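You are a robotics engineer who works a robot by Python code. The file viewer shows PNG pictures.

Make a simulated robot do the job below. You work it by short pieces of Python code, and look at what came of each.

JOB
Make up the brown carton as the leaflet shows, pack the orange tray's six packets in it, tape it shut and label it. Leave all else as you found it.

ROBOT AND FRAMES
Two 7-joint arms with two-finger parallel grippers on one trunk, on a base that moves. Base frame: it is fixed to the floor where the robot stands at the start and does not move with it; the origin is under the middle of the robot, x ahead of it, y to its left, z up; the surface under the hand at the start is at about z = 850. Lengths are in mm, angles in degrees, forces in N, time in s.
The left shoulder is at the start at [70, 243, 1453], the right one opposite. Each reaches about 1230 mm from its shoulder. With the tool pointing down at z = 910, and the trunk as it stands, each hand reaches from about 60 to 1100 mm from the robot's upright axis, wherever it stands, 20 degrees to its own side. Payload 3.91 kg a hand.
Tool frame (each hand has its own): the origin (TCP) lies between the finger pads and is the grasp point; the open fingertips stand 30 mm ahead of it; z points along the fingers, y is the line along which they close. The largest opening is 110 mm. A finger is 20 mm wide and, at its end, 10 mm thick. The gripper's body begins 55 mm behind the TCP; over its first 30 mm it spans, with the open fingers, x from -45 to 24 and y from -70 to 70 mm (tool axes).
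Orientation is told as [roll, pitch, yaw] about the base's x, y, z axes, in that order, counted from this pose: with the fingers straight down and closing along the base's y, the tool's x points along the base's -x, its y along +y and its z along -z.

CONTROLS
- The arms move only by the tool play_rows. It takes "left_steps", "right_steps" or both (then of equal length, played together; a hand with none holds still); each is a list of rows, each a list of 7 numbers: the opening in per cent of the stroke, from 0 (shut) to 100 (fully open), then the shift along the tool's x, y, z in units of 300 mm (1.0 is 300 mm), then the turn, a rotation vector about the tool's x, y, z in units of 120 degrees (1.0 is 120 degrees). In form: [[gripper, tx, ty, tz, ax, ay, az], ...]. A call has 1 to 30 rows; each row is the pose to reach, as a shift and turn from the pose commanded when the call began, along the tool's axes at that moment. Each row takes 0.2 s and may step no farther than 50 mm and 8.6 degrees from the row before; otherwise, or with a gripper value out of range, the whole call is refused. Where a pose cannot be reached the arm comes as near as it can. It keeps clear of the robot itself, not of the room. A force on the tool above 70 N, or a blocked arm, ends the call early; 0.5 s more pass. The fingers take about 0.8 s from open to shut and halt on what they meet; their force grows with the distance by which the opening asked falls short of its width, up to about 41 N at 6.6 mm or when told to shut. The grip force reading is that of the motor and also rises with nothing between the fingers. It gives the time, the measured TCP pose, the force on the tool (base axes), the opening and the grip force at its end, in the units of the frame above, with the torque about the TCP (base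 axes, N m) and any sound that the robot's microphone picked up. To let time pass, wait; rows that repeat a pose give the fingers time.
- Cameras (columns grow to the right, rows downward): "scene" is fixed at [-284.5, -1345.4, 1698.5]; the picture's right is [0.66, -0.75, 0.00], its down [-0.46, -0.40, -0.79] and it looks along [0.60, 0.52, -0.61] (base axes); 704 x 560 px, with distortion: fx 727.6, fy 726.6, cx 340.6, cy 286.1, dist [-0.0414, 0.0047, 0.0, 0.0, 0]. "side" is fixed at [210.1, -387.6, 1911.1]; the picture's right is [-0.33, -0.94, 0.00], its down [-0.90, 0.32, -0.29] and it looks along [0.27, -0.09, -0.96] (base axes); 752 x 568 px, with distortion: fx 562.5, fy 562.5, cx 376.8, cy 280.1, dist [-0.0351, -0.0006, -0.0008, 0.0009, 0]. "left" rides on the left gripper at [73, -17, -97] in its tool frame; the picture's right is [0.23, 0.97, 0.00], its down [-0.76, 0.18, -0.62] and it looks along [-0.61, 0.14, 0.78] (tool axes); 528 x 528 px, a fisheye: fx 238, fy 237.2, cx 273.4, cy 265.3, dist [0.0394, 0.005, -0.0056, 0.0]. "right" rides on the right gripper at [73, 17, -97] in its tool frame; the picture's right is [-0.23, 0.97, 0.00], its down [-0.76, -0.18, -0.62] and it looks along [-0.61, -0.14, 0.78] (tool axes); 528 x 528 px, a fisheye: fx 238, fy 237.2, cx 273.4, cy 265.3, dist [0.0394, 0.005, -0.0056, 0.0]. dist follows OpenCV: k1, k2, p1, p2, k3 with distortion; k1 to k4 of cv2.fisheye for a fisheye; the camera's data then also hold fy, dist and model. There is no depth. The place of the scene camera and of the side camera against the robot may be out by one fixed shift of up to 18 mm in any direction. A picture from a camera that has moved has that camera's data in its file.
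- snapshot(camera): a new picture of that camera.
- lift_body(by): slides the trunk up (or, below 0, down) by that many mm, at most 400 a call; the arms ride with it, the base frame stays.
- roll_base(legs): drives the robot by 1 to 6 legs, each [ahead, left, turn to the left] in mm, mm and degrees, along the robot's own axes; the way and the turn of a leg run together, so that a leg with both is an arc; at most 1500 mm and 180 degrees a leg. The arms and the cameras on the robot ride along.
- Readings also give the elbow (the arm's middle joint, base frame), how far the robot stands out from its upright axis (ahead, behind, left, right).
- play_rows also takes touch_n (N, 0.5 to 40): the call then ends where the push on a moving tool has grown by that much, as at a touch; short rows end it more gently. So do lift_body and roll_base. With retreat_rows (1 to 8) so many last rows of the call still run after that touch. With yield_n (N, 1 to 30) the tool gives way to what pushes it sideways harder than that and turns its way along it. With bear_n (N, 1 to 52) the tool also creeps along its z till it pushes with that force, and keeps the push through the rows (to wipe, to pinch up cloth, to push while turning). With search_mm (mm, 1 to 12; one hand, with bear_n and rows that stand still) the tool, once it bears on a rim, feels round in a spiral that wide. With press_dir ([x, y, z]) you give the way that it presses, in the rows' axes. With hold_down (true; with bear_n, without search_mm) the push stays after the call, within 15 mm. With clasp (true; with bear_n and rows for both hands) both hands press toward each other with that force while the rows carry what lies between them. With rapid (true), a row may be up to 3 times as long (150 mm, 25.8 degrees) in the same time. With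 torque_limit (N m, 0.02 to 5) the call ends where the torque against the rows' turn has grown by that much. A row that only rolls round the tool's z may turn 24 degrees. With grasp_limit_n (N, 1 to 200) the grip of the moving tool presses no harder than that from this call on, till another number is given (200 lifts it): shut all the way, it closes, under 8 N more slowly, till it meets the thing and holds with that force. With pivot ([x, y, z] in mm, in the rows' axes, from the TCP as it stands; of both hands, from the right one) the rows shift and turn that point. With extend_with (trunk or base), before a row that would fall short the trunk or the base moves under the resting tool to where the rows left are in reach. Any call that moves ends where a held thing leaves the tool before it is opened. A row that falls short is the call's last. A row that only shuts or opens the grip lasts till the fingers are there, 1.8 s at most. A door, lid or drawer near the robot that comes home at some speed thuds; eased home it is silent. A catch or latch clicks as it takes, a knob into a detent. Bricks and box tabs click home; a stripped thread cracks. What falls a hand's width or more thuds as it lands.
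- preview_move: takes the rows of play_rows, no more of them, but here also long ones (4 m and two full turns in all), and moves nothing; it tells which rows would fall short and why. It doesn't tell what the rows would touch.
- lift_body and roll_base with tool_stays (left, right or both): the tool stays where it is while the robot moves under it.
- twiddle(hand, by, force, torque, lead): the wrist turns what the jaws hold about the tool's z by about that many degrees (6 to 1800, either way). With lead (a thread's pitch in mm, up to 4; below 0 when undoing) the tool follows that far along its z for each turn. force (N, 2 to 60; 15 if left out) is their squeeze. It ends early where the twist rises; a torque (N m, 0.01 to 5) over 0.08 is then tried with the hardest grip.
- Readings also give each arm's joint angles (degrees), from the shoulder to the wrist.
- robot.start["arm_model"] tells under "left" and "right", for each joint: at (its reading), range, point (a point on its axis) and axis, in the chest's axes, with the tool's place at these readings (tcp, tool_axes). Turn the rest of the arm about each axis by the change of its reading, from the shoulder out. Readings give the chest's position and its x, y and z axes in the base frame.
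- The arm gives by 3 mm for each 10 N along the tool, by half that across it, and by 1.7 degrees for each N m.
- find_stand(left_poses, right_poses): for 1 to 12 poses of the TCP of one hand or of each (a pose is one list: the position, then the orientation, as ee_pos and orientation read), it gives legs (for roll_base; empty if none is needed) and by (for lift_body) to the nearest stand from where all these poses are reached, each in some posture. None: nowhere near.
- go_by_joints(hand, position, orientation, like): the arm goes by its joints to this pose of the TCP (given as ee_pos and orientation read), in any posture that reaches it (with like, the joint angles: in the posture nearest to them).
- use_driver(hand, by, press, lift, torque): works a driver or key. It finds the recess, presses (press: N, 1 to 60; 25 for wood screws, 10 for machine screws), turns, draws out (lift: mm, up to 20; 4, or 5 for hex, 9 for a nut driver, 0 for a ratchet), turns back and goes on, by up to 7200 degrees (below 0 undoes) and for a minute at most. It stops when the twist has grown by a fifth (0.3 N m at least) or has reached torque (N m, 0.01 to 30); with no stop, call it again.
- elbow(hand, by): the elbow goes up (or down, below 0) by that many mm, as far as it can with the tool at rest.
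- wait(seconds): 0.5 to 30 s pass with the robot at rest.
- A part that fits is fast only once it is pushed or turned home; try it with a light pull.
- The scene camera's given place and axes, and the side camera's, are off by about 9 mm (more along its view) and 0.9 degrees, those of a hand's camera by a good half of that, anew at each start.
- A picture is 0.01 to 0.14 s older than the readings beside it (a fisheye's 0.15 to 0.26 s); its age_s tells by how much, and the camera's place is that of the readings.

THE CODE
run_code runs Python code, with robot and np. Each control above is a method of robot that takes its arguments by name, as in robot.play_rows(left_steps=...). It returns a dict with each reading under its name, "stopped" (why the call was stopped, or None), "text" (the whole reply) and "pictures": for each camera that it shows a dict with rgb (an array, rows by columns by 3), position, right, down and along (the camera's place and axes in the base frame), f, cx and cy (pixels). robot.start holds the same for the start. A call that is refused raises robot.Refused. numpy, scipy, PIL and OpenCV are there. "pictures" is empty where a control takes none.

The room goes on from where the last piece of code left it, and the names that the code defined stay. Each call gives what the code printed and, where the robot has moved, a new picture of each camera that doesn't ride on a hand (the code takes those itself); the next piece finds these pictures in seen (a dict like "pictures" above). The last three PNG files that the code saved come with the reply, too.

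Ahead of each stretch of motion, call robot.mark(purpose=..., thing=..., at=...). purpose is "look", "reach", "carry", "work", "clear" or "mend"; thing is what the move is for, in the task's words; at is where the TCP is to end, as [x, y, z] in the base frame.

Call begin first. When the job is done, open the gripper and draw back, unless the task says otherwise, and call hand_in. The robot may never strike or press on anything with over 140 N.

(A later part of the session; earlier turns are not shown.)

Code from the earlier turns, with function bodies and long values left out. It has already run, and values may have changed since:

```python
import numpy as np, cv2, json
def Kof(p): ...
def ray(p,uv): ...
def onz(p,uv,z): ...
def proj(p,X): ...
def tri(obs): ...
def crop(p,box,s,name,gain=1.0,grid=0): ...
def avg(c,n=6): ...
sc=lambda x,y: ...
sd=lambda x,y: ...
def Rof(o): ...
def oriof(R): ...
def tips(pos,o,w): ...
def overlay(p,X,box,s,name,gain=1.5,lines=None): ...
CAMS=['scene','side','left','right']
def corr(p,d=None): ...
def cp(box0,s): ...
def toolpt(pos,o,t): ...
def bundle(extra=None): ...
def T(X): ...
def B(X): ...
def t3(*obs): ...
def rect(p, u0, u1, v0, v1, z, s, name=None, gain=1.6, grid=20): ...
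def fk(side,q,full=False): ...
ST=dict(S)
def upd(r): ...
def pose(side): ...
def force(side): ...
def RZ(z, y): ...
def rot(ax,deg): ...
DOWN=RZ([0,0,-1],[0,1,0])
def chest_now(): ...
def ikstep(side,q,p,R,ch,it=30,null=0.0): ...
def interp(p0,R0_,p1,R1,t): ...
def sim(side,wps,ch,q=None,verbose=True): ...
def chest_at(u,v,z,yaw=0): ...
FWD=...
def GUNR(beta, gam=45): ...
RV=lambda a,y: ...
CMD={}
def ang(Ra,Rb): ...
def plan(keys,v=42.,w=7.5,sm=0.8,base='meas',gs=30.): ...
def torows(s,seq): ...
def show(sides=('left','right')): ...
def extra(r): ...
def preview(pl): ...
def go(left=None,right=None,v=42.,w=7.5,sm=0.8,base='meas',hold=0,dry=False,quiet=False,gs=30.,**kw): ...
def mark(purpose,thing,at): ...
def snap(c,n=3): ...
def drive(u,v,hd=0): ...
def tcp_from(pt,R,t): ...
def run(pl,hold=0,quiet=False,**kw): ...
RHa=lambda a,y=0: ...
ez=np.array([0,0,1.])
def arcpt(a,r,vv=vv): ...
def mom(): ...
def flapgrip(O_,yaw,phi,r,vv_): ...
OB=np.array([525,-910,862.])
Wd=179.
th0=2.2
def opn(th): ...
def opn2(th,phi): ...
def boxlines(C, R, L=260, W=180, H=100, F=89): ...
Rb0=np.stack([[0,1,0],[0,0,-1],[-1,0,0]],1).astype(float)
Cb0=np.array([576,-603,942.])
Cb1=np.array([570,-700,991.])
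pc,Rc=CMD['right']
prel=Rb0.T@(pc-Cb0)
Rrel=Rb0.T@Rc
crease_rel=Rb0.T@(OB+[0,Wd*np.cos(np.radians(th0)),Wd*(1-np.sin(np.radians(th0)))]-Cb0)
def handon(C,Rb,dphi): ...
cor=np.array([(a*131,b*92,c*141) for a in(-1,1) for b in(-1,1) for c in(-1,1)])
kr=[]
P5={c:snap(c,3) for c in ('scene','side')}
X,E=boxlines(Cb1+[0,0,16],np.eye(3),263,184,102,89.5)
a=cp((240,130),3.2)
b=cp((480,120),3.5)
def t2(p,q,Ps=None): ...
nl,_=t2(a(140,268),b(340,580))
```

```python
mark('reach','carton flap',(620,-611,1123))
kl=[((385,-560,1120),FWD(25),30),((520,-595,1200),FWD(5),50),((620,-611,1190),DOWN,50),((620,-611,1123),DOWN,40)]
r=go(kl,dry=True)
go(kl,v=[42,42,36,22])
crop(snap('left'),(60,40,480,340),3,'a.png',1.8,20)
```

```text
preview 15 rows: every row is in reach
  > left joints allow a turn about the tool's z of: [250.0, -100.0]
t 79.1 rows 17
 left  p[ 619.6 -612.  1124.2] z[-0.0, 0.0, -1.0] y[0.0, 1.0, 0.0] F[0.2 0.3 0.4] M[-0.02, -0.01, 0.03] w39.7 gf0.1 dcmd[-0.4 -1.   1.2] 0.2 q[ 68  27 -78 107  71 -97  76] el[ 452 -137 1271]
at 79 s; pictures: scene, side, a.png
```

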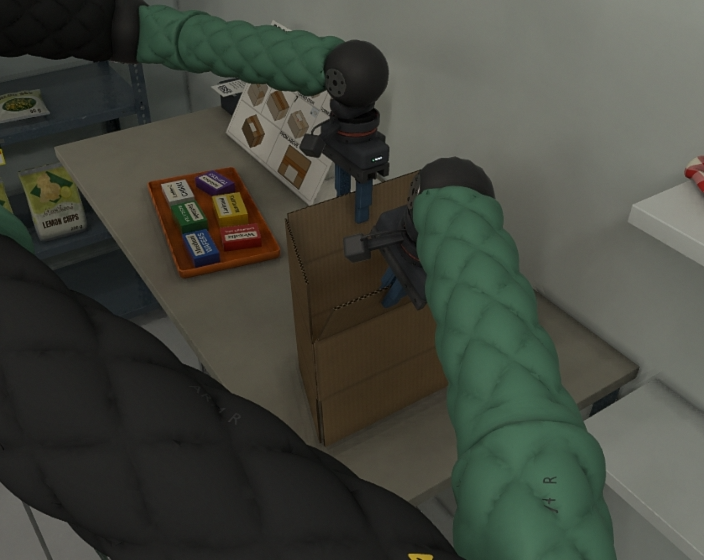

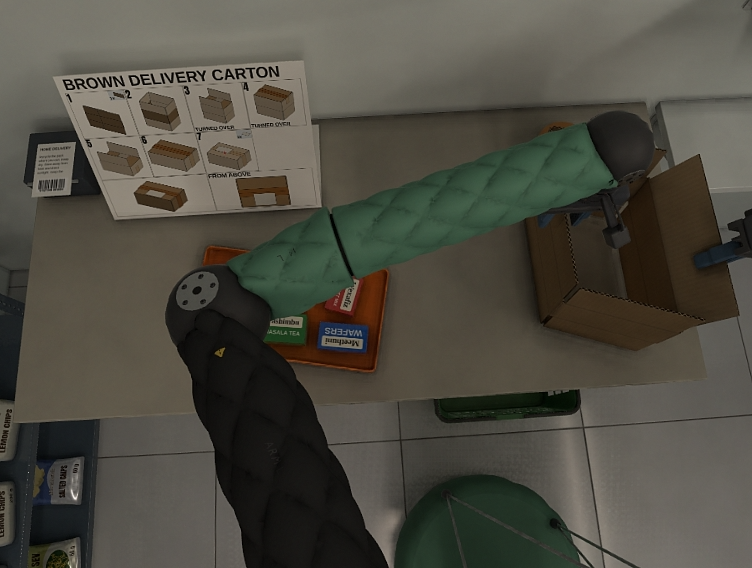

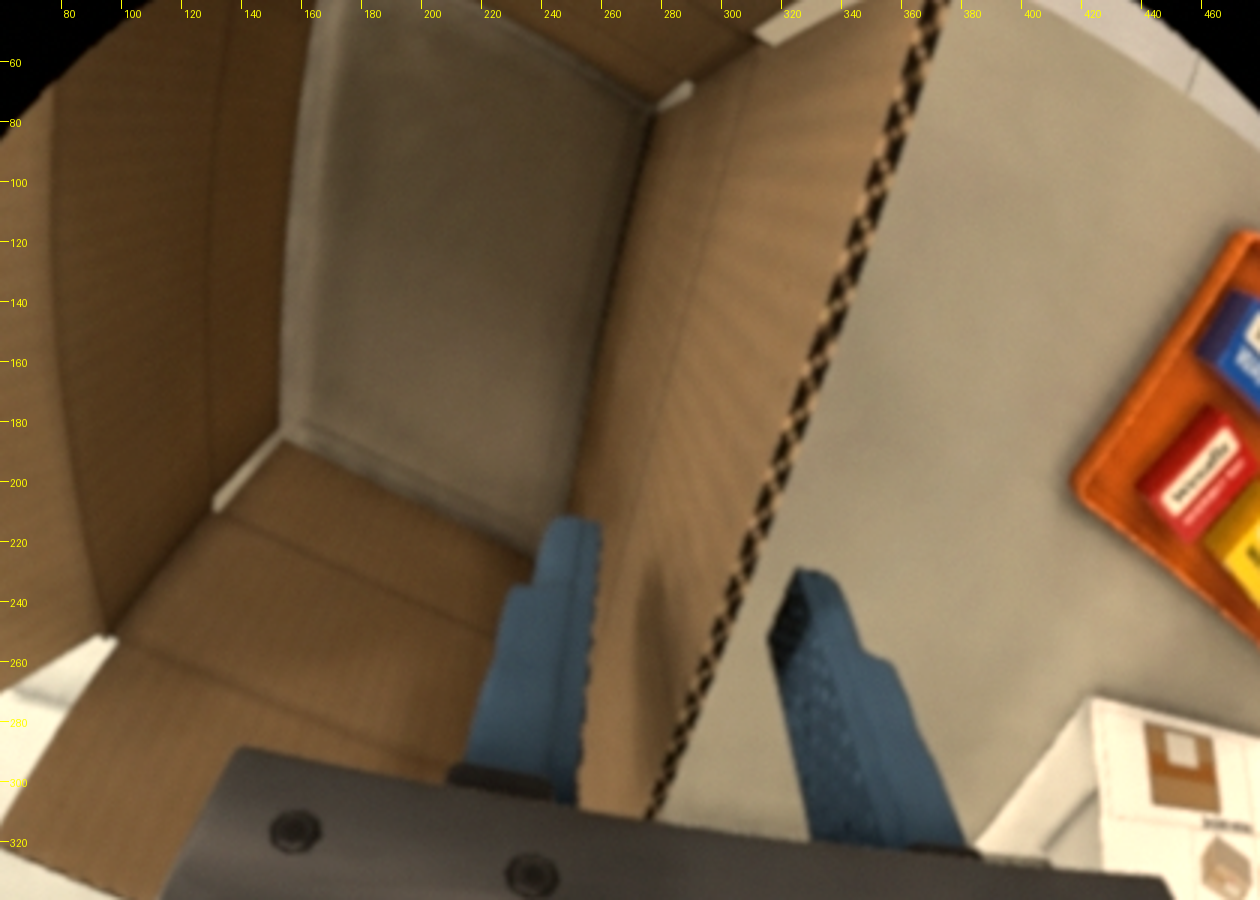

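```python
ps=snap('scene'); a_=ps['rgb'].astype(float)
print(T(onz(ps,(287,212.7),1132.8)))
crop(ps,(270,195,310,235),15,'a.png',1.8,5)
pl_=snap('left'); h=cp((60,40),3); print(T(onz(pl_,[h(935,0),h(780,465),h(655,815)],1132.8)))
```

```text
[[ 508.4 -611.9 1132.8]]
[[ 513.3 -611.6 1132.8]
 [ 576.9 -612.1 1132.8]
 [ 649.2 -611.9 1132.8]]
at 79 s; pictures: a.png
```

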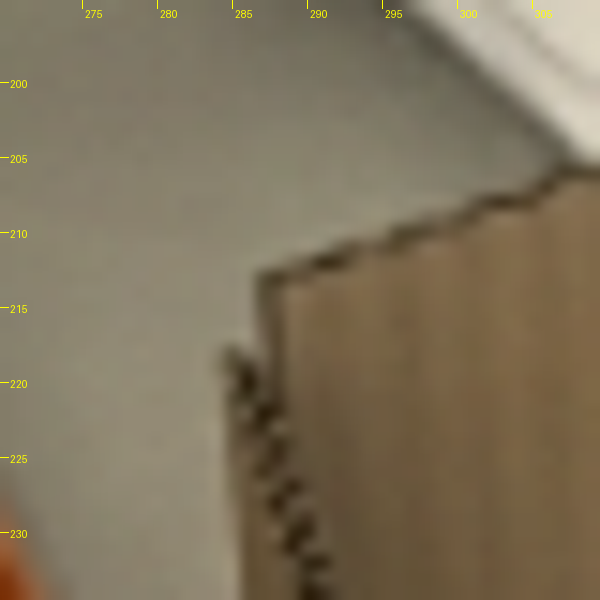

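```python
mark('work','brown carton',(558,-611,1123))
go(left=[((619.6,-613,1124),DOWN,0)],v=5,sm=0,gs=15,hold=2,quiet=True)
pRr,RRr=CMD['right']; pRr=pRr.copy()
def shear(th,du,dz):
    return ((557.1+179*np.cos(np.radians(th))+du,-792.7+2+179*np.sin(np.radians(th)),1139+dz),DOWN,0),(pRr+[du,0,dz],RRr,0)
ks=[shear(72,0,-2)]+[shear(t,(t-72)*0.75,-2) for t in (85,98,110,122,135,148)]
go([k[0] for k in ks],[k[1] for k in ks],v=[10]+[24]*6,base='cmd',hold=5)
print(T(ST['left_mean force']),T(ST['right_mean force']))
```

```text
> left_mean force: [5.3, 12.77, -0.73]
  > right_mean force: [-5.64, -12.78, -0.79]
  > left joints allow a turn about the tool's z of: [270.0, -80.0]
  > right joints allow a turn about the tool's z of: [120.0, -220.0]
t 84.4 rows 17
 left  p[ 465.1 -690.8 1136.1] z[0.01, 0.03, -1.0] y[-0.03, 1.0, 0.03] F[ 2.2 13.4 -0.9] M[1.11, -0.42, 0.91] w5.0 gf40.7 dcmd[ 2.8  5.  -0.9] 2.6 q[  68   20  -84  121   70 -101   98] el[ 475 -200 1269]
 right p[ 593.7 -833.8 1129.1] z[-0.02, 0.41, -0.91] y[-0.02, 0.91, 0.41] F[ -2.  -13.6  -0.4] M[-1.01, 0.37, 1.12] w4.6 gf41.0 dcmd[ 2.1 -7.   2.1] 2.6 q[ 57  61 -67 118  88 -72  51] el[  269 -1296  1308]
[ 1.7 13.7 -0.7] [ -2.  -13.8  -0.8]
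at 84 s; pictures: scene, side
```

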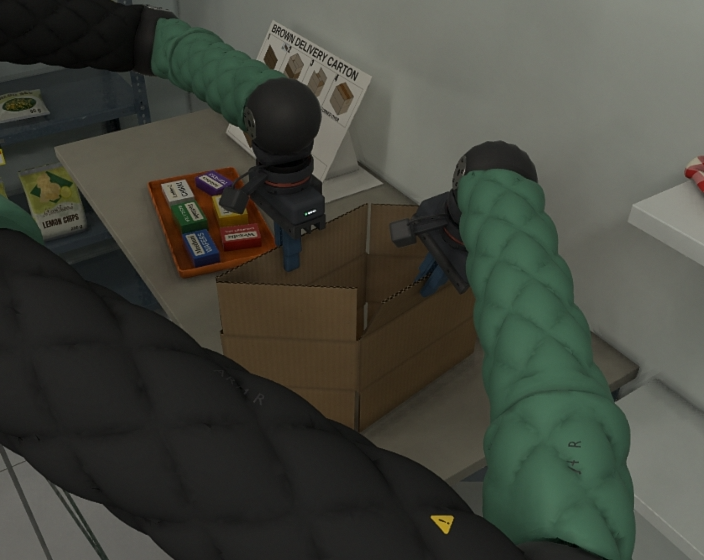

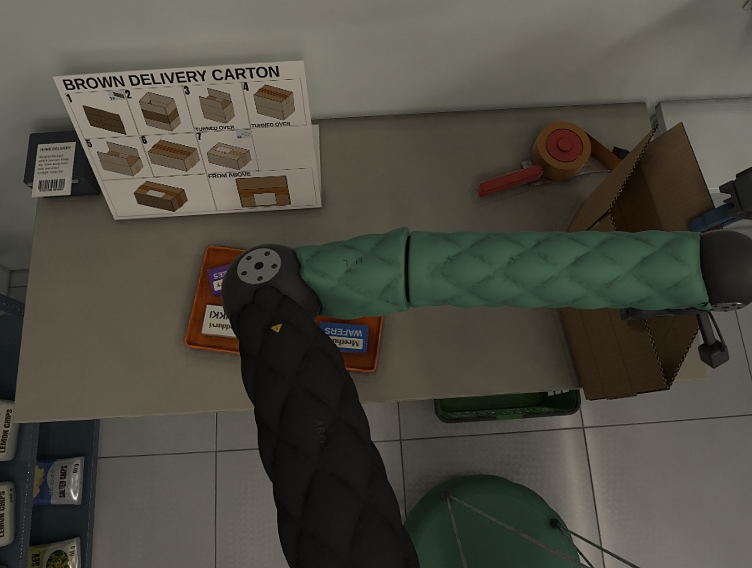

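```python
P5={c:snap(c,3) for c in ('scene','side')}
print(T(onz(P5['scene'],[(219,282),(357,289),(371,204)],1142)),T(onz(P5['side'],[(586,398),(558,305)],865)))
ks=[shear(t,(t-90)*0.75*57/43.5,-2) for t in (135,122,110,99,90)]
go([k[0] for k in ks],[k[1] for k in ks],v=24,base='cmd',hold=3)
print(T(ST['left_mean force']),T(ST['right_mean force']))
P5={c:snap(c,3) for c in ('scene','side')}
X,E=boxlines(Cb1+[2,-2,14],np.eye(3),263,184,102,89.5)
overlay(P5['scene'],X,(220,130,520,450),3.2,'a.png',1.5,E);overlay(P5['side'],X,(480,120,752,400),3.5,'b.png',1.5,E)
```

```text
[[ 352.7 -716.9 1142. ]
 [ 487.  -819.7 1142. ]
 [ 613.5 -669.1 1142. ]] [[ 362.7 -695.5  865. ]
 [ 538.2 -671.1  865. ]]
  > left_mean force: [1.21, 2.5, -0.4]
  > right_mean force: [-0.87, -2.84, -1.12]
  > left joints allow a turn about the tool's z of: [250.0, -100.0]
  > right joints allow a turn about the tool's z of: [110.0, -220.0]
t 86.9 rows 12
 left  p[ 559.6 -610.1 1135.1] z[-0.01, 0.01, -1.0] y[-0.0, 1.0, 0.01] F[ 0.3  3.9 -1.4] M[0.23, 0.21, 0.04] w2.6 gf40.8 dcmd[ 2.5  1.6 -1.9] 0.5 q[ 70  29 -81 115  73 -96  83] el[ 452 -120 1289]
 right p[ 536.9 -828.4 1127.5] z[0.01, 0.44, -0.9] y[-0.0, 0.9, 0.44] F[-0.6 -3.4 -1. ] M[-0.27, -0.16, -0.08] w2.5 gf40.6 dcmd[ 2.3 -1.7  0.5] 0.6 q[ 55  65 -68 125  86 -68  56] el[  235 -1316  1318]
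[ 0.5  2.7 -0.4] [-0.1 -3.  -1.1]
at 87 s; pictures: scene, side, a.png, b.png
```

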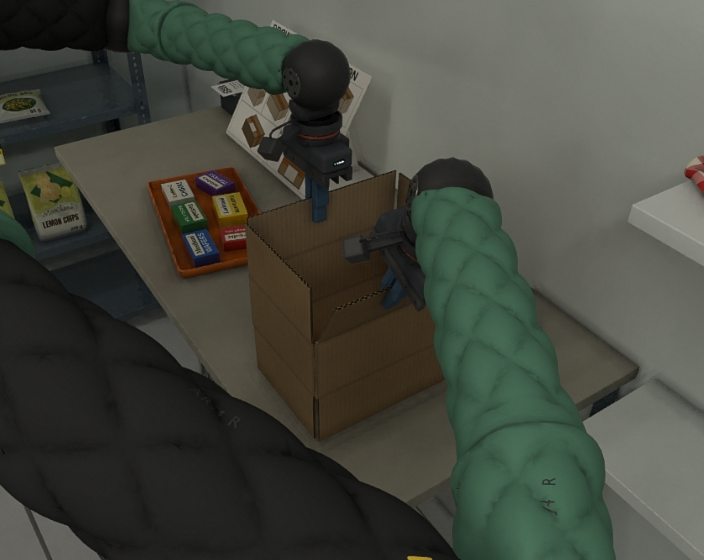

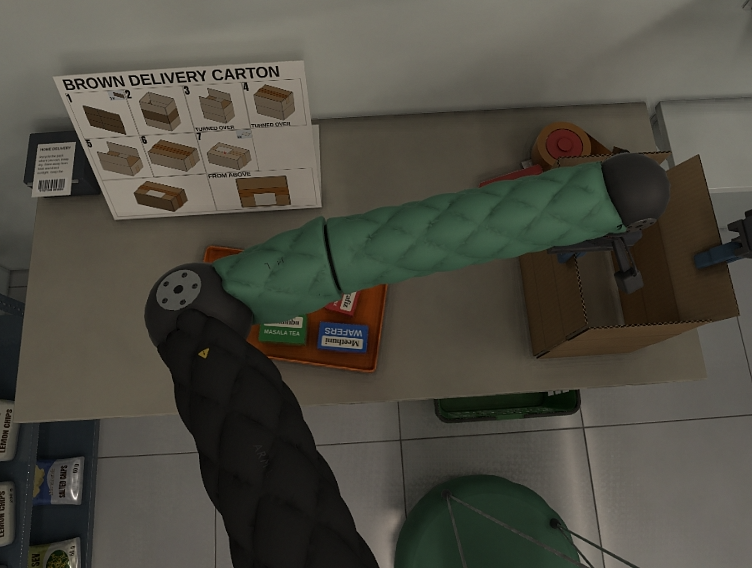

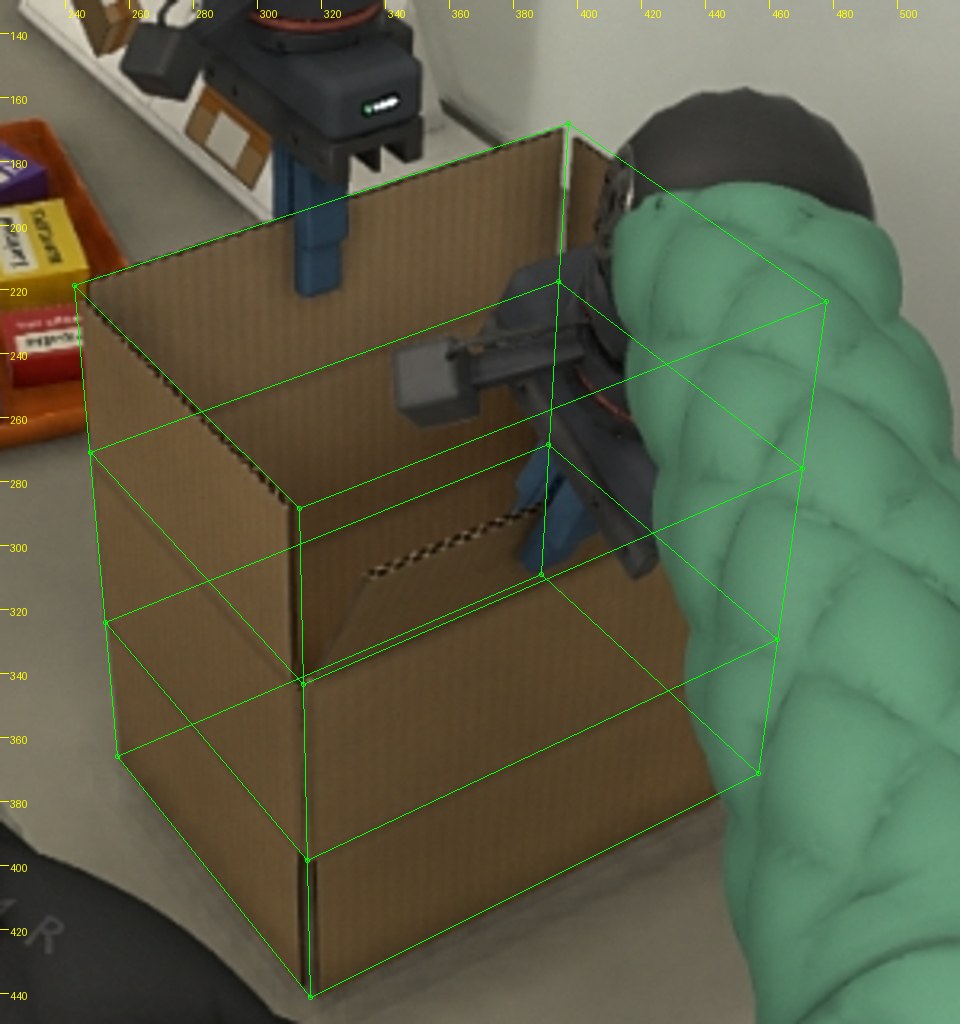

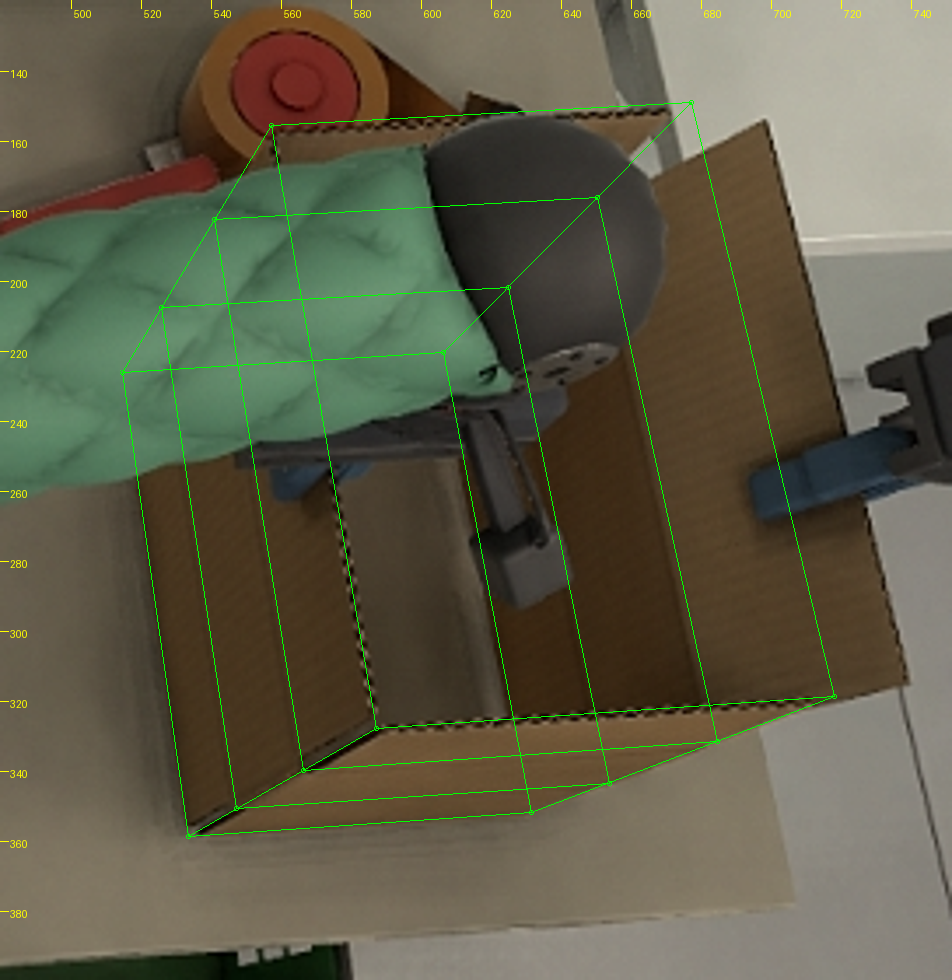

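```python
mark('carry','brown carton',(557,-611,1123))
pl0=CMD['left'][0]+[0,1,-13.5]; pr0,RRr=CMD['right']; pr0=pr0+[0,-1,-13.5]
go([(pl0,DOWN,0)],[(pr0,RRr,0)],v=8,sm=0.5,base='cmd',hold=1)
mark('reach','short flaps',(722,-701,1175))
RN=FWD(30)
kl=[(pl0,DOWN,36),(pl0+[0,0,62],DOWN,50),((450,-660,1190),FWD(18),70),((392,-701,1160),RN,70)]
kr=[(pr0-RRr[:,1]*6,RRr,40),(pr0-RRr[:,1]*6-RRr[:,2]*62,RRr,50),((670,-770,1195),rot('u',8)@DOWN,70),((722,-701,1178),DOWN,70)]
go(kl,kr,v=[10,25,40,30],gs=14,base='cmd')
P5={c:snap(c,3) for c in CAMS}
X,E=boxlines(Cb1+[2,-2,0],np.eye(3),263,184,102,89.5)
overlay(P5['left'],X,(0,0,528,400),2.4,'a.png',1.5,E);overlay(P5['side'],X,(480,120,752,400),3.5,'b.png',1.5,E);overlay(P5['right'],X,(0,0,528,400),2.4,'c.png',1.5,E)
```

```text
> left joints allow a turn about the tool's z of: [250.0, -100.0]
  > right joints allow a turn about the tool's z of: [110.0, -220.0]
t 88.2 rows 5
 left  p[ 556.6 -610.1 1123.8] z[-0.0, -0.0, -1.0] y[-0.0, 1.0, -0.0] F[0.4 0.8 0.6] M[0.19, 0.06, 0.01] w2.6 gf41.3 dcmd[-0.5  0.6  0.3] 0.1 q[ 69  29 -82 115  72 -95  83] el[ 445 -118 1287]
 right p[ 537.1 -828.9 1115.1] z[0.01, 0.44, -0.9] y[-0.0, 0.9, 0.44] F[-0.3 -1.8  1.4] M[-0.06, -0.21, -0.03] w2.5 gf41.0 dcmd[ 2.4 -1.2  1.6] 0.6 q[ 54  65 -68 125  85 -66  55] el[  232 -1318  1314]
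  > left joints allow a turn about the tool's z of: [250.0, -70.0]
  > right joints allow a turn about the tool's z of: [120.0, -230.0]
t 91.7 rows 15
 left  p[ 392.7 -698.4 1158.8] z[0.5, -0.01, -0.87] y[-0.0, 1.0, -0.01] F[-0.5 -0.7  0.1] M[-0.01, 0.02, 0.0] w69.6 gf0.1 dcmd[ 0.7  2.6 -1.2] 0.5 q[  81   14 -102  136   48 -102  120] el[ 517 -254 1366]
 right p[ 722.9 -699.9 1178.1] z[-0.0, 0.01, -1.0] y[0.0, 1.0, 0.01] F[ 0.1  0.8 -0.2] M[-0.01, -0.0, 0.01] w70.4 gf0.0 dcmd[0.9 1.1 0.1] 0.4 q[ 73  36 -76 100  77 -96  63] el[  447 -1126  1330]
at 92 s; pictures: scene, side, a.png, b.png, c.png
```

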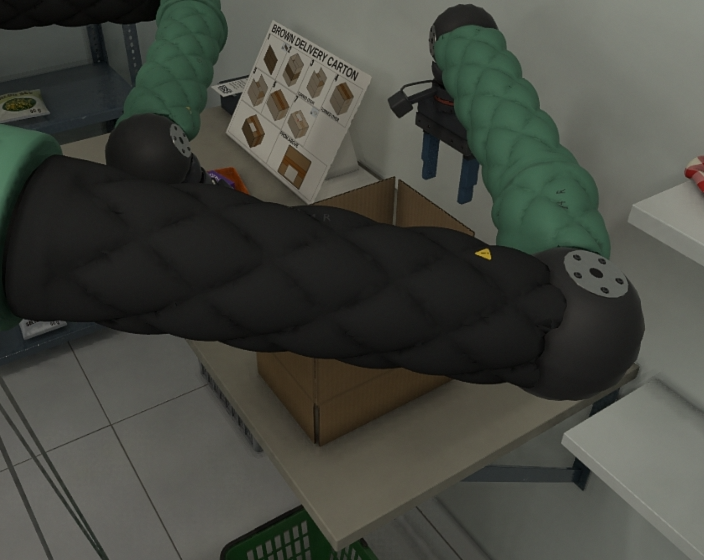

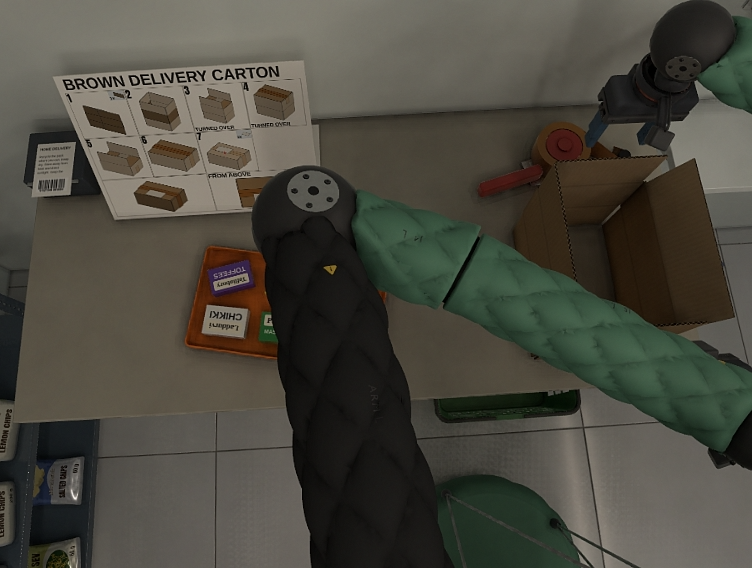

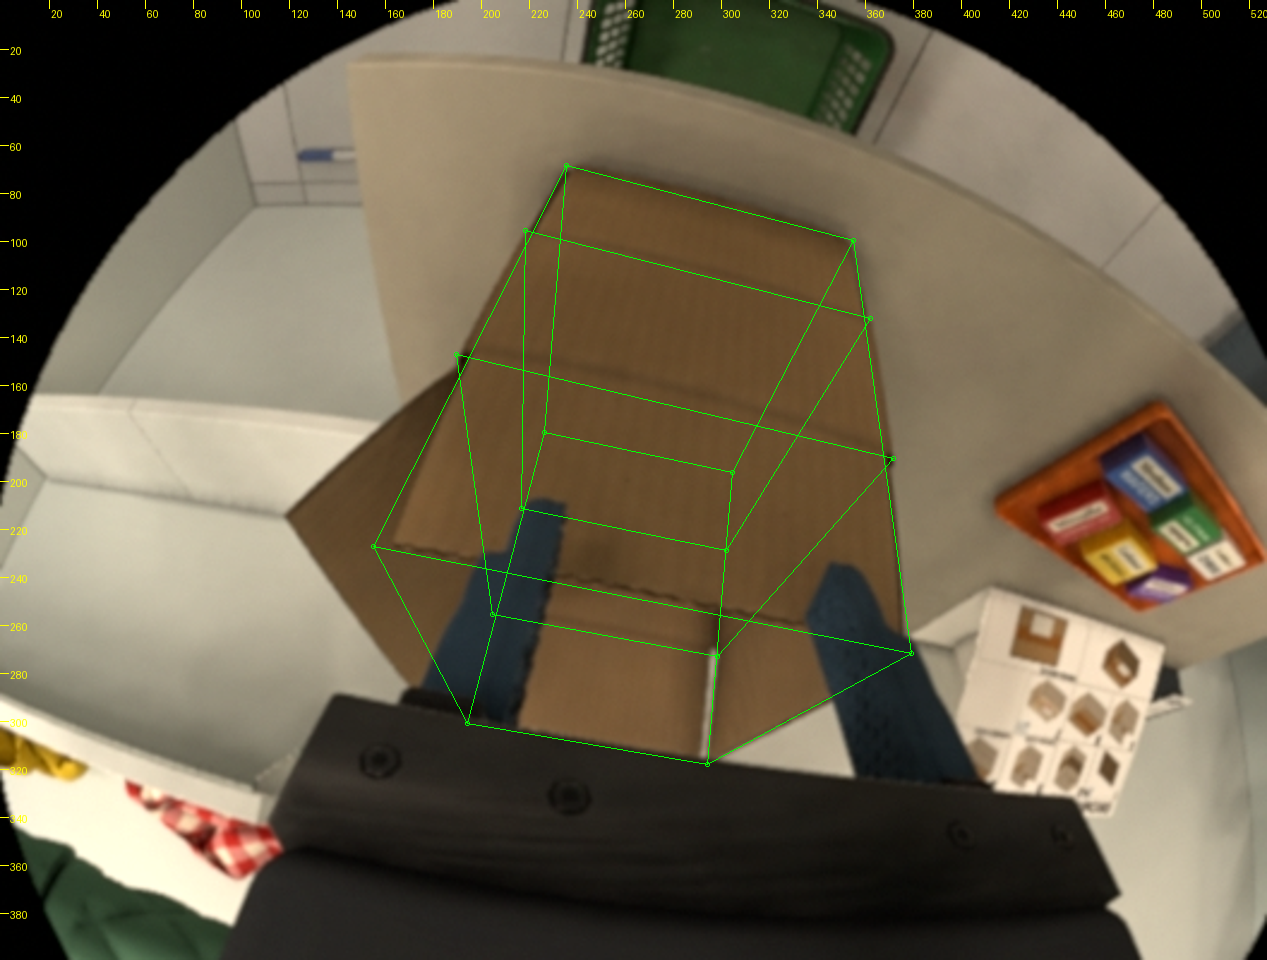

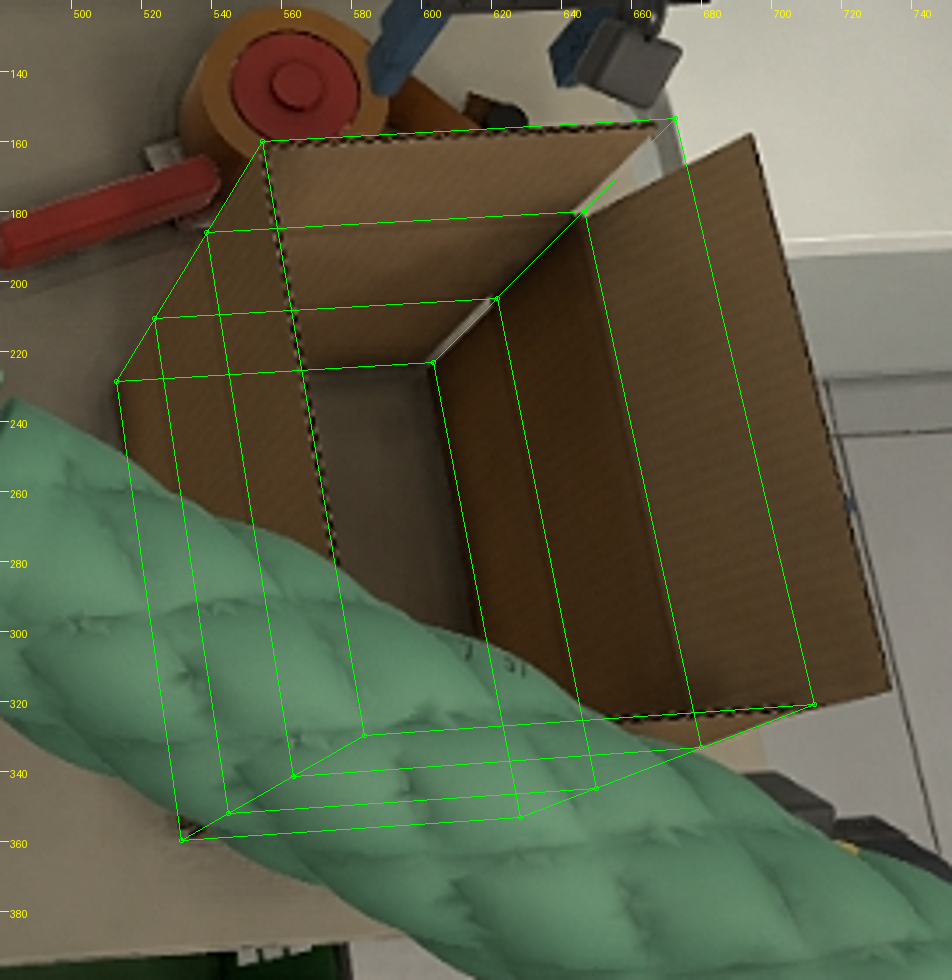

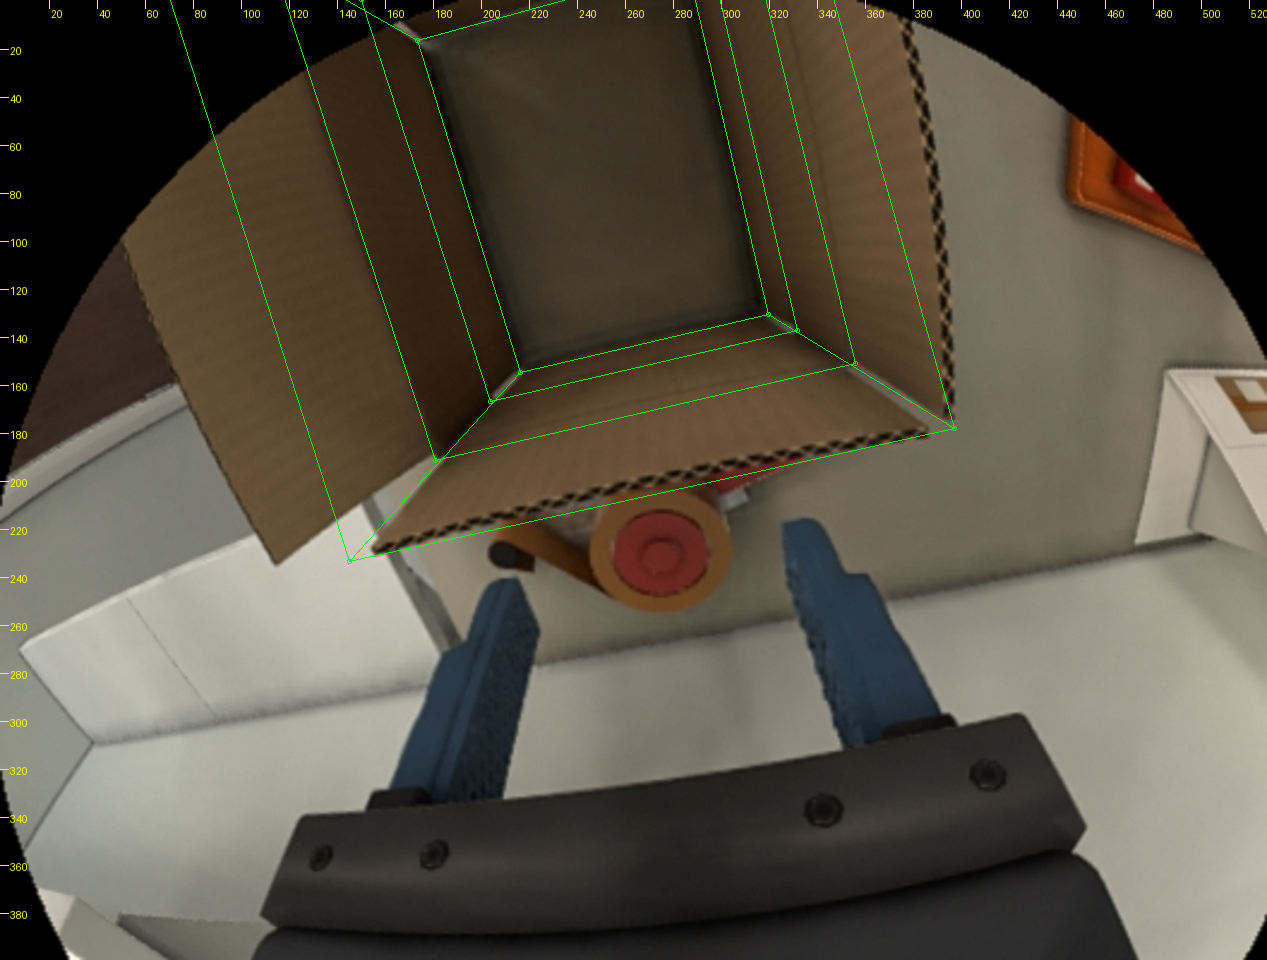

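```python
def push(Hh,n,a,R,phi,r,hx=10.,w=70,off=1.5):
    n=np.array(n,float); f=np.radians(phi); A=np.radians(a)
    d=np.sin(f)*n+np.cos(f)*ez; m=-np.cos(f)*n+np.sin(f)*ez; t=np.cos(A)*n+np.sin(A)*ez
    tip=np.array(Hh)+r*d+off*m-hx*t if phi<90-a else np.array(Hh)+(r-2*hx)*d+off*m+hx*t
    return (tip-30*R[:,2],R,w)
HN=np.array([442.5,-702,1037.5]); HF=np.array([700.5,-702,1037.5])
def shorts(phi,r): return push(HN,[1,0,0],30,RN,phi,r),push(HF,[-1,0,0],0,DOWN,phi,r)
mark('work','short flaps',shorts(130,68)[1][0])
ks=[shorts(-8,71)]+[shorts(p,70-p*0.02) for p in (0,12,24,36,48,60)]
go([k[0] for k in ks],[k[1] for k in ks],v=[25,8,12,14,14,14,14],sm=0.6,hold=2)
print(T(ST['left_mean force']),T(ST['right_mean force']))
crop(snap('right'),(0,0,528,400),2,'a.png',1.5,20);crop(snap('left'),(0,0,528,400),2,'b.png',1.5,20)
```

```text
> left_mean force: [-2.26, -0.98, 3.67]
  > right_mean force: [2.43, 0.24, 2.57]
  > left joints allow a turn about the tool's z of: [230.0, -140.0]
  > right joints allow a turn about the tool's z of: [110.0, -240.0]
t 94.3 rows 13
 left  p[ 477.3 -704.1 1096. ] z[0.5, -0.0, -0.86] y[0.01, 1.0, 0.0] F[-2.5 -1.1  4.5] M[-0.01, 0.01, 0.01] w69.5 gf0.1 dcmd[-0.3 -2.1  1.8] 0.4 q[  80   17 -105  126   42  -93  112] el[ 507 -228 1348]
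 right p[ 653.8 -706.6 1104.1] z[0.0, -0.0, -1.0] y[0.0, 1.0, -0.0] F[2.3 0.3 2.6] M[0.02, -0.07, -0.02] w70.4 gf0.0 dcmd[ 2.1 -4.6  0.9] 0.2 q[ 67  40 -78 108  72 -92  68] el[  417 -1154  1288]
[-1.9 -1.5  3.7] [2.3 0.9 2.6]
at 94 s; pictures: scene, side, a.png, b.png
```

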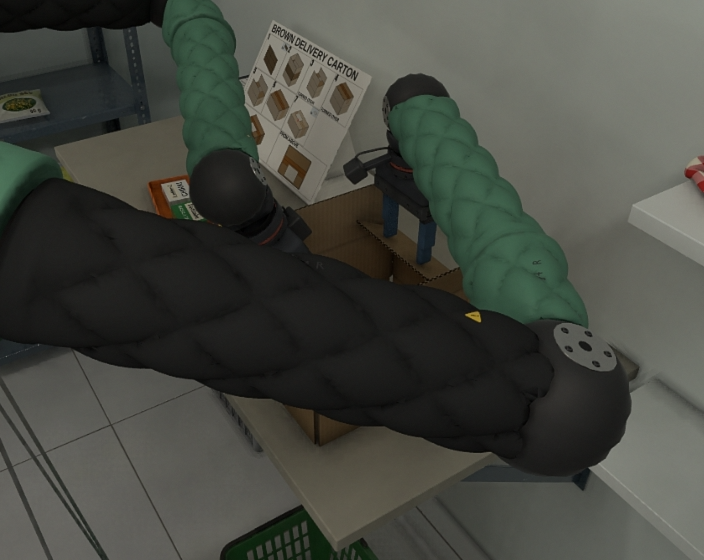

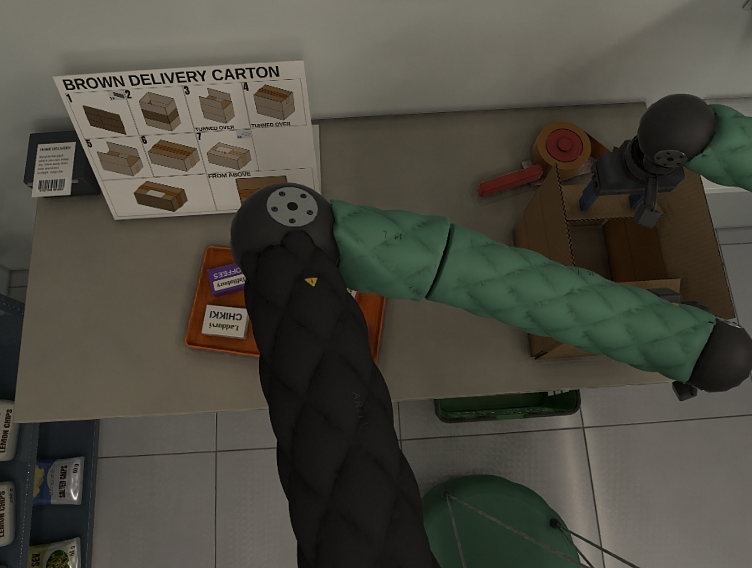

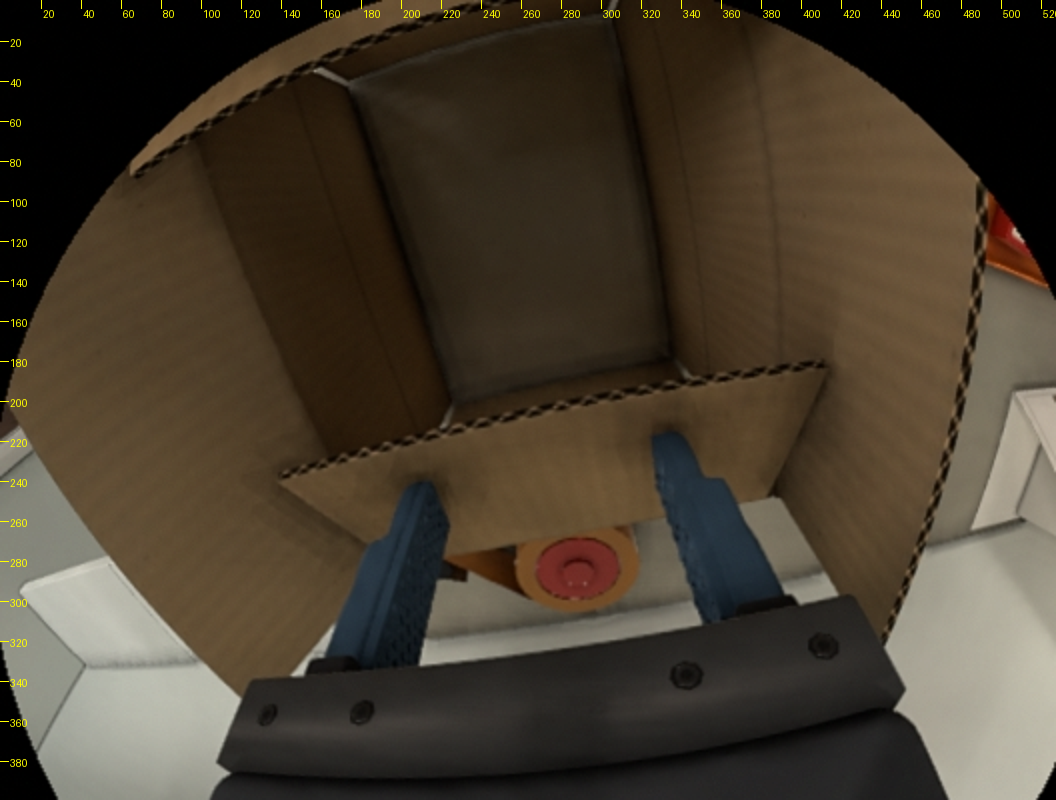

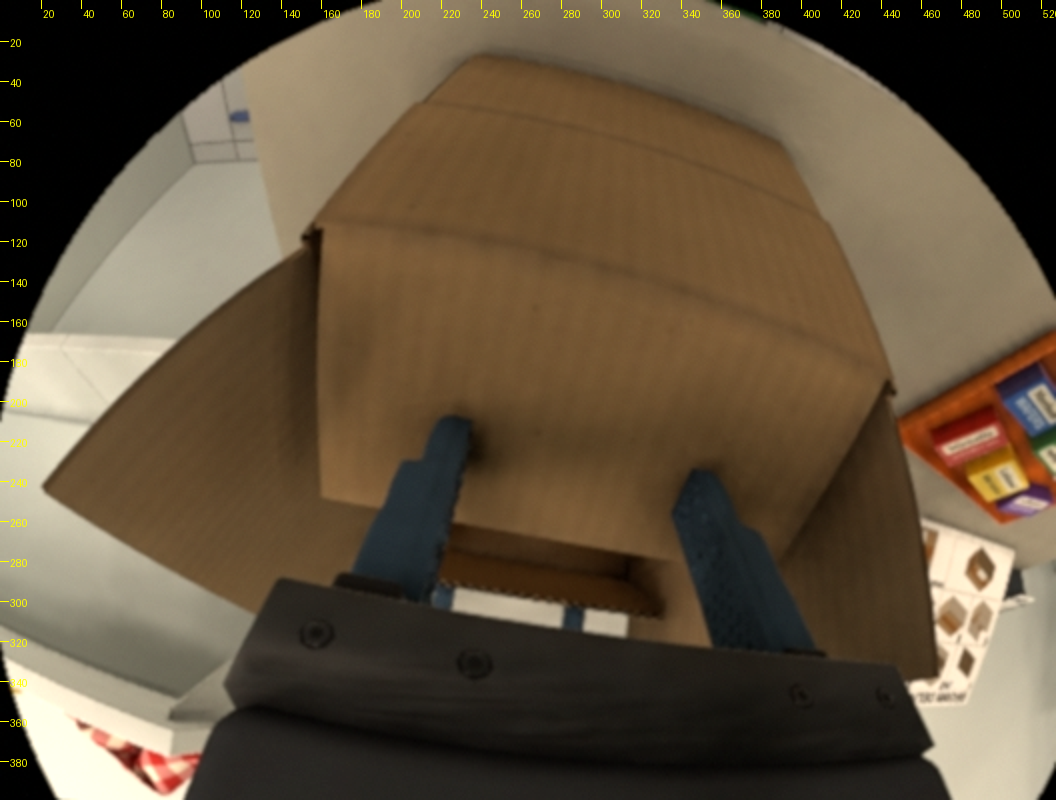

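```python
ks=[shorts(p,69) for p in (72,82,90,100,110,120,130)]
go([k[0] for k in ks],[k[1] for k in ks],v=12,sm=0.6,base='cmd',hold=4)
print(T(ST['left_mean force']),T(ST['right_mean force']))
crop(snap('right'),(0,0,528,400),2,'a.png',1.5,20);crop(snap('left'),(0,0,528,400),2,'b.png',1.5,20)
```

```text
> left_mean force: [1.9, -0.65, 3.26]
  > right_mean force: [0.1, 0.85, 4.14]
  > left joints allow a turn about the tool's z of: [320.0, -140.0]
  > right joints allow a turn about the tool's z of: [110.0, -240.0]
t 96.8 rows 12
 left  p[ 476.6 -703.  1040.1] z[0.51, -0.0, -0.86] y[0.0, 1.0, 0.0] F[2.2 0.2 3.6] M[-0.07, -0.05, 0.05] w69.6 gf0.0 dcmd[ 1.9 -1.   2. ] 0.4 q[  77   16 -109  123   38  -90  113] el[ 502 -233 1321]
 right p[ 653.5 -704.1 1038.7] z[-0.0, -0.0, -1.0] y[0.0, 1.0, -0.0] F[0.6 1.6 3.7] M[0.07, -0.03, 0.01] w70.4 gf0.0 dcmd[ 1.5 -2.1  1.5] 0.1 q[ 64  39 -81 106  68 -88  67] el[  416 -1144  1265]
[ 2.  -0.1  3.3] [-0.1  0.8  4.1]
at 97 s; pictures: scene, side, a.png, b.png
```

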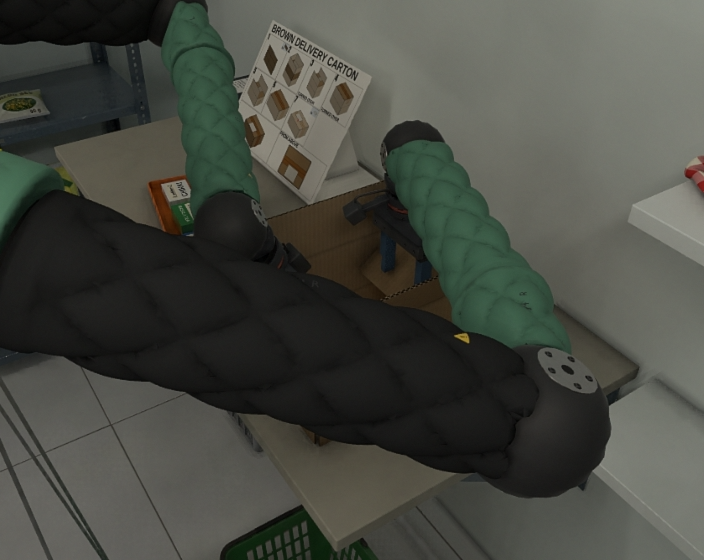

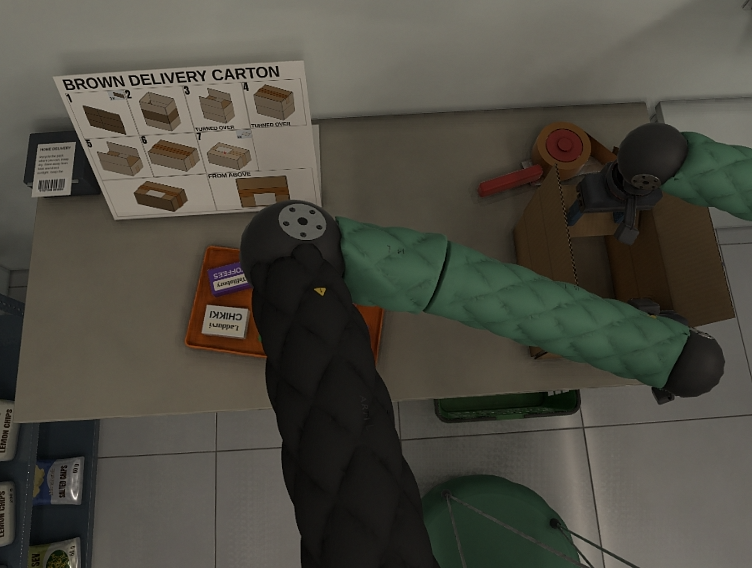

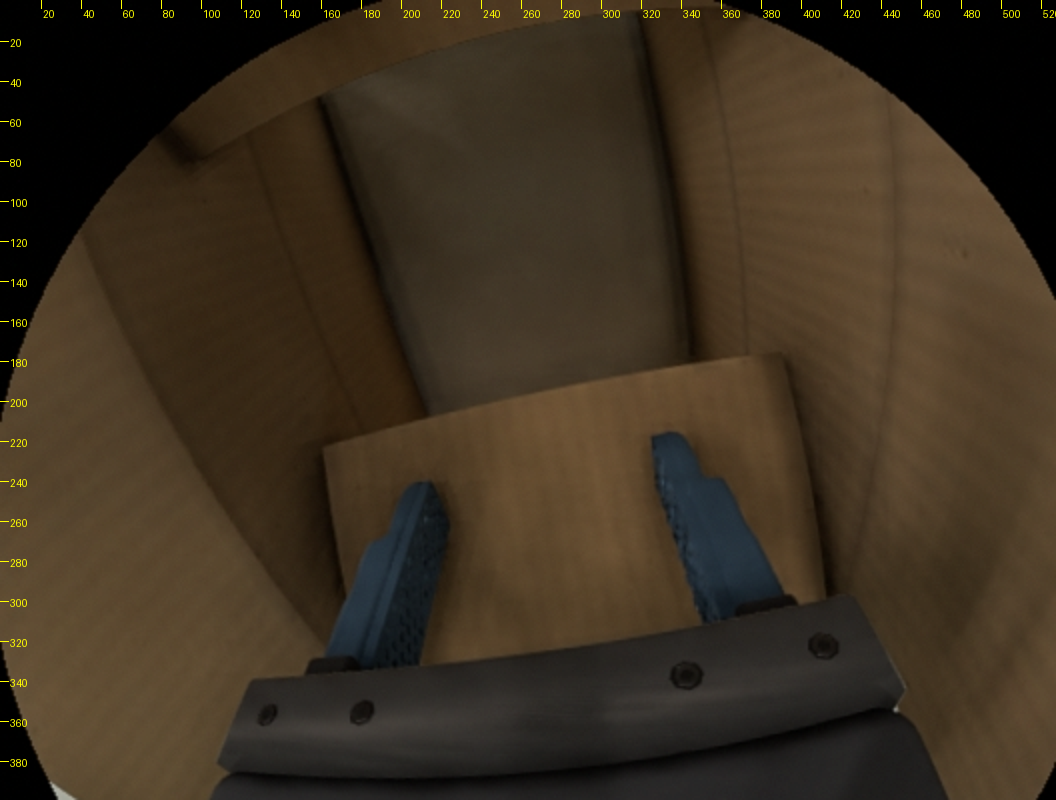

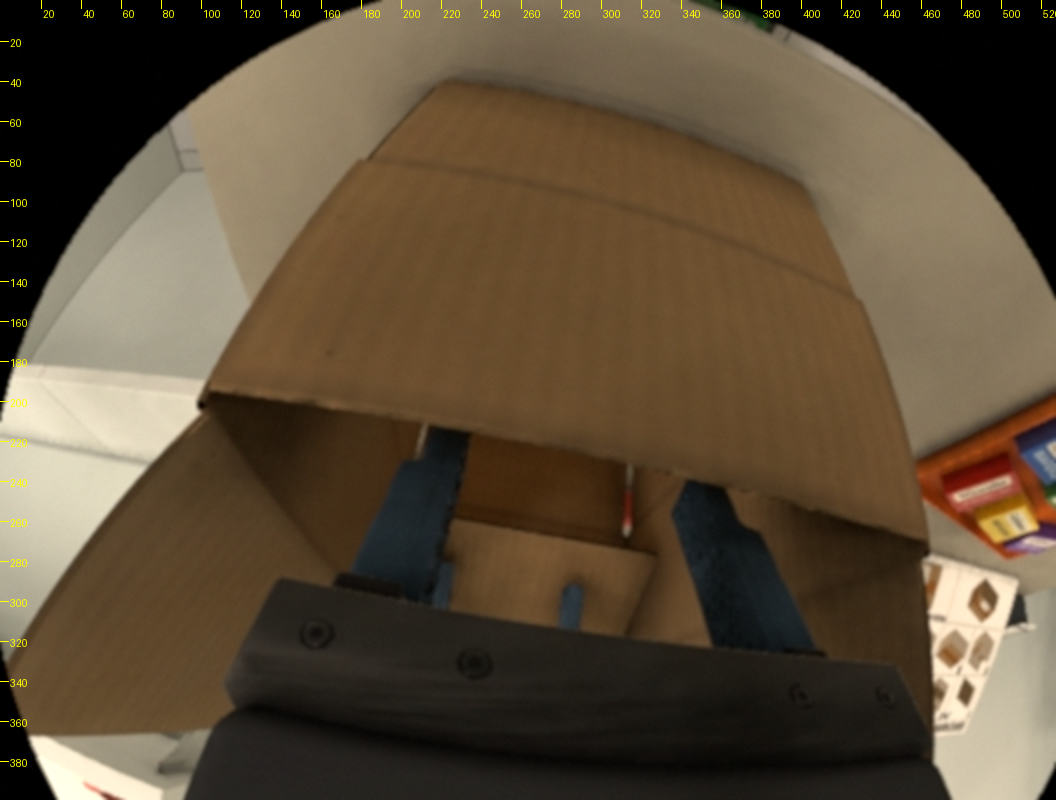

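```python
ks=[shorts(p,69) for p in (115,100,88,72)]
mark('clear','short flaps',ks[-1][1][0])
go([k[0] for k in ks],[k[1] for k in ks],v=18,sm=0.6,base='cmd',hold=2)
print(T(ST['left_mean force']),T(ST['right_mean force']))
P5={c:snap(c,3) for c in CAMS}
def flaplines(Hh,n,phis,half=87,F=89):
    X=[];E=[]; n=np.array(n,float); s=np.cross(ez,n)
    for p in phis:
        d=np.sin(np.radians(p))*n+np.cos(np.radians(p))*ez; k=len(X); X+=[Hh+d*F+s*half,Hh+d*F-s*half]; E+=[(k,k+1)]
    return B(np.array(X)),E
X,E=flaplines(HF+[0,0,1.5],[-1,0,0],[70,80,90,100]);overlay(P5['right'],X,(0,0,528,400),2.4,'a.png',1.8,E)
X,E=flaplines(HN+[0,0,1.5],[1,0,0],[70,80,90,100]);overlay(P5['left'],X,(0,0,528,400),2.4,'b.png',1.8,E)
```

```text
> left_mean force: [-0.05, -0.27, 0.57]
  > right_mean force: [-0.25, 0.09, 0.19]
  > left joints allow a turn about the tool's z of: [220.0, -140.0]
  > right joints allow a turn about the tool's z of: [120.0, -240.0]
t 98.3 rows 7
 left  p[ 481.4 -702.7 1085.7] z[0.5, -0.0, -0.86] y[0.0, 1.0, 0.0] F[ 0.7  0.2 -0.2] M[-0.05, 0.03, 0.03] w69.6 gf0.1 dcmd[-0.9 -0.7  0.7] 0.4 q[  79   17 -106  125   42  -92  111] el[ 507 -229 1346]
 right p[ 648.6 -704.  1090.1] z[-0.0, -0.0, -1.0] y[0.0, 1.0, -0.0] F[ 0.1  0.1 -0.1] M[0.01, 0.01, -0.04] w70.4 gf0.1 dcmd[ 3.3 -2.  -0.1] 0.2 q[ 66  40 -79 108  71 -92  68] el[  416 -1155  1287]
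[ 0.  -0.3  0.6] [-0.3  0.   0.2]
at 98 s; pictures: scene, side, a.png, b.png
```

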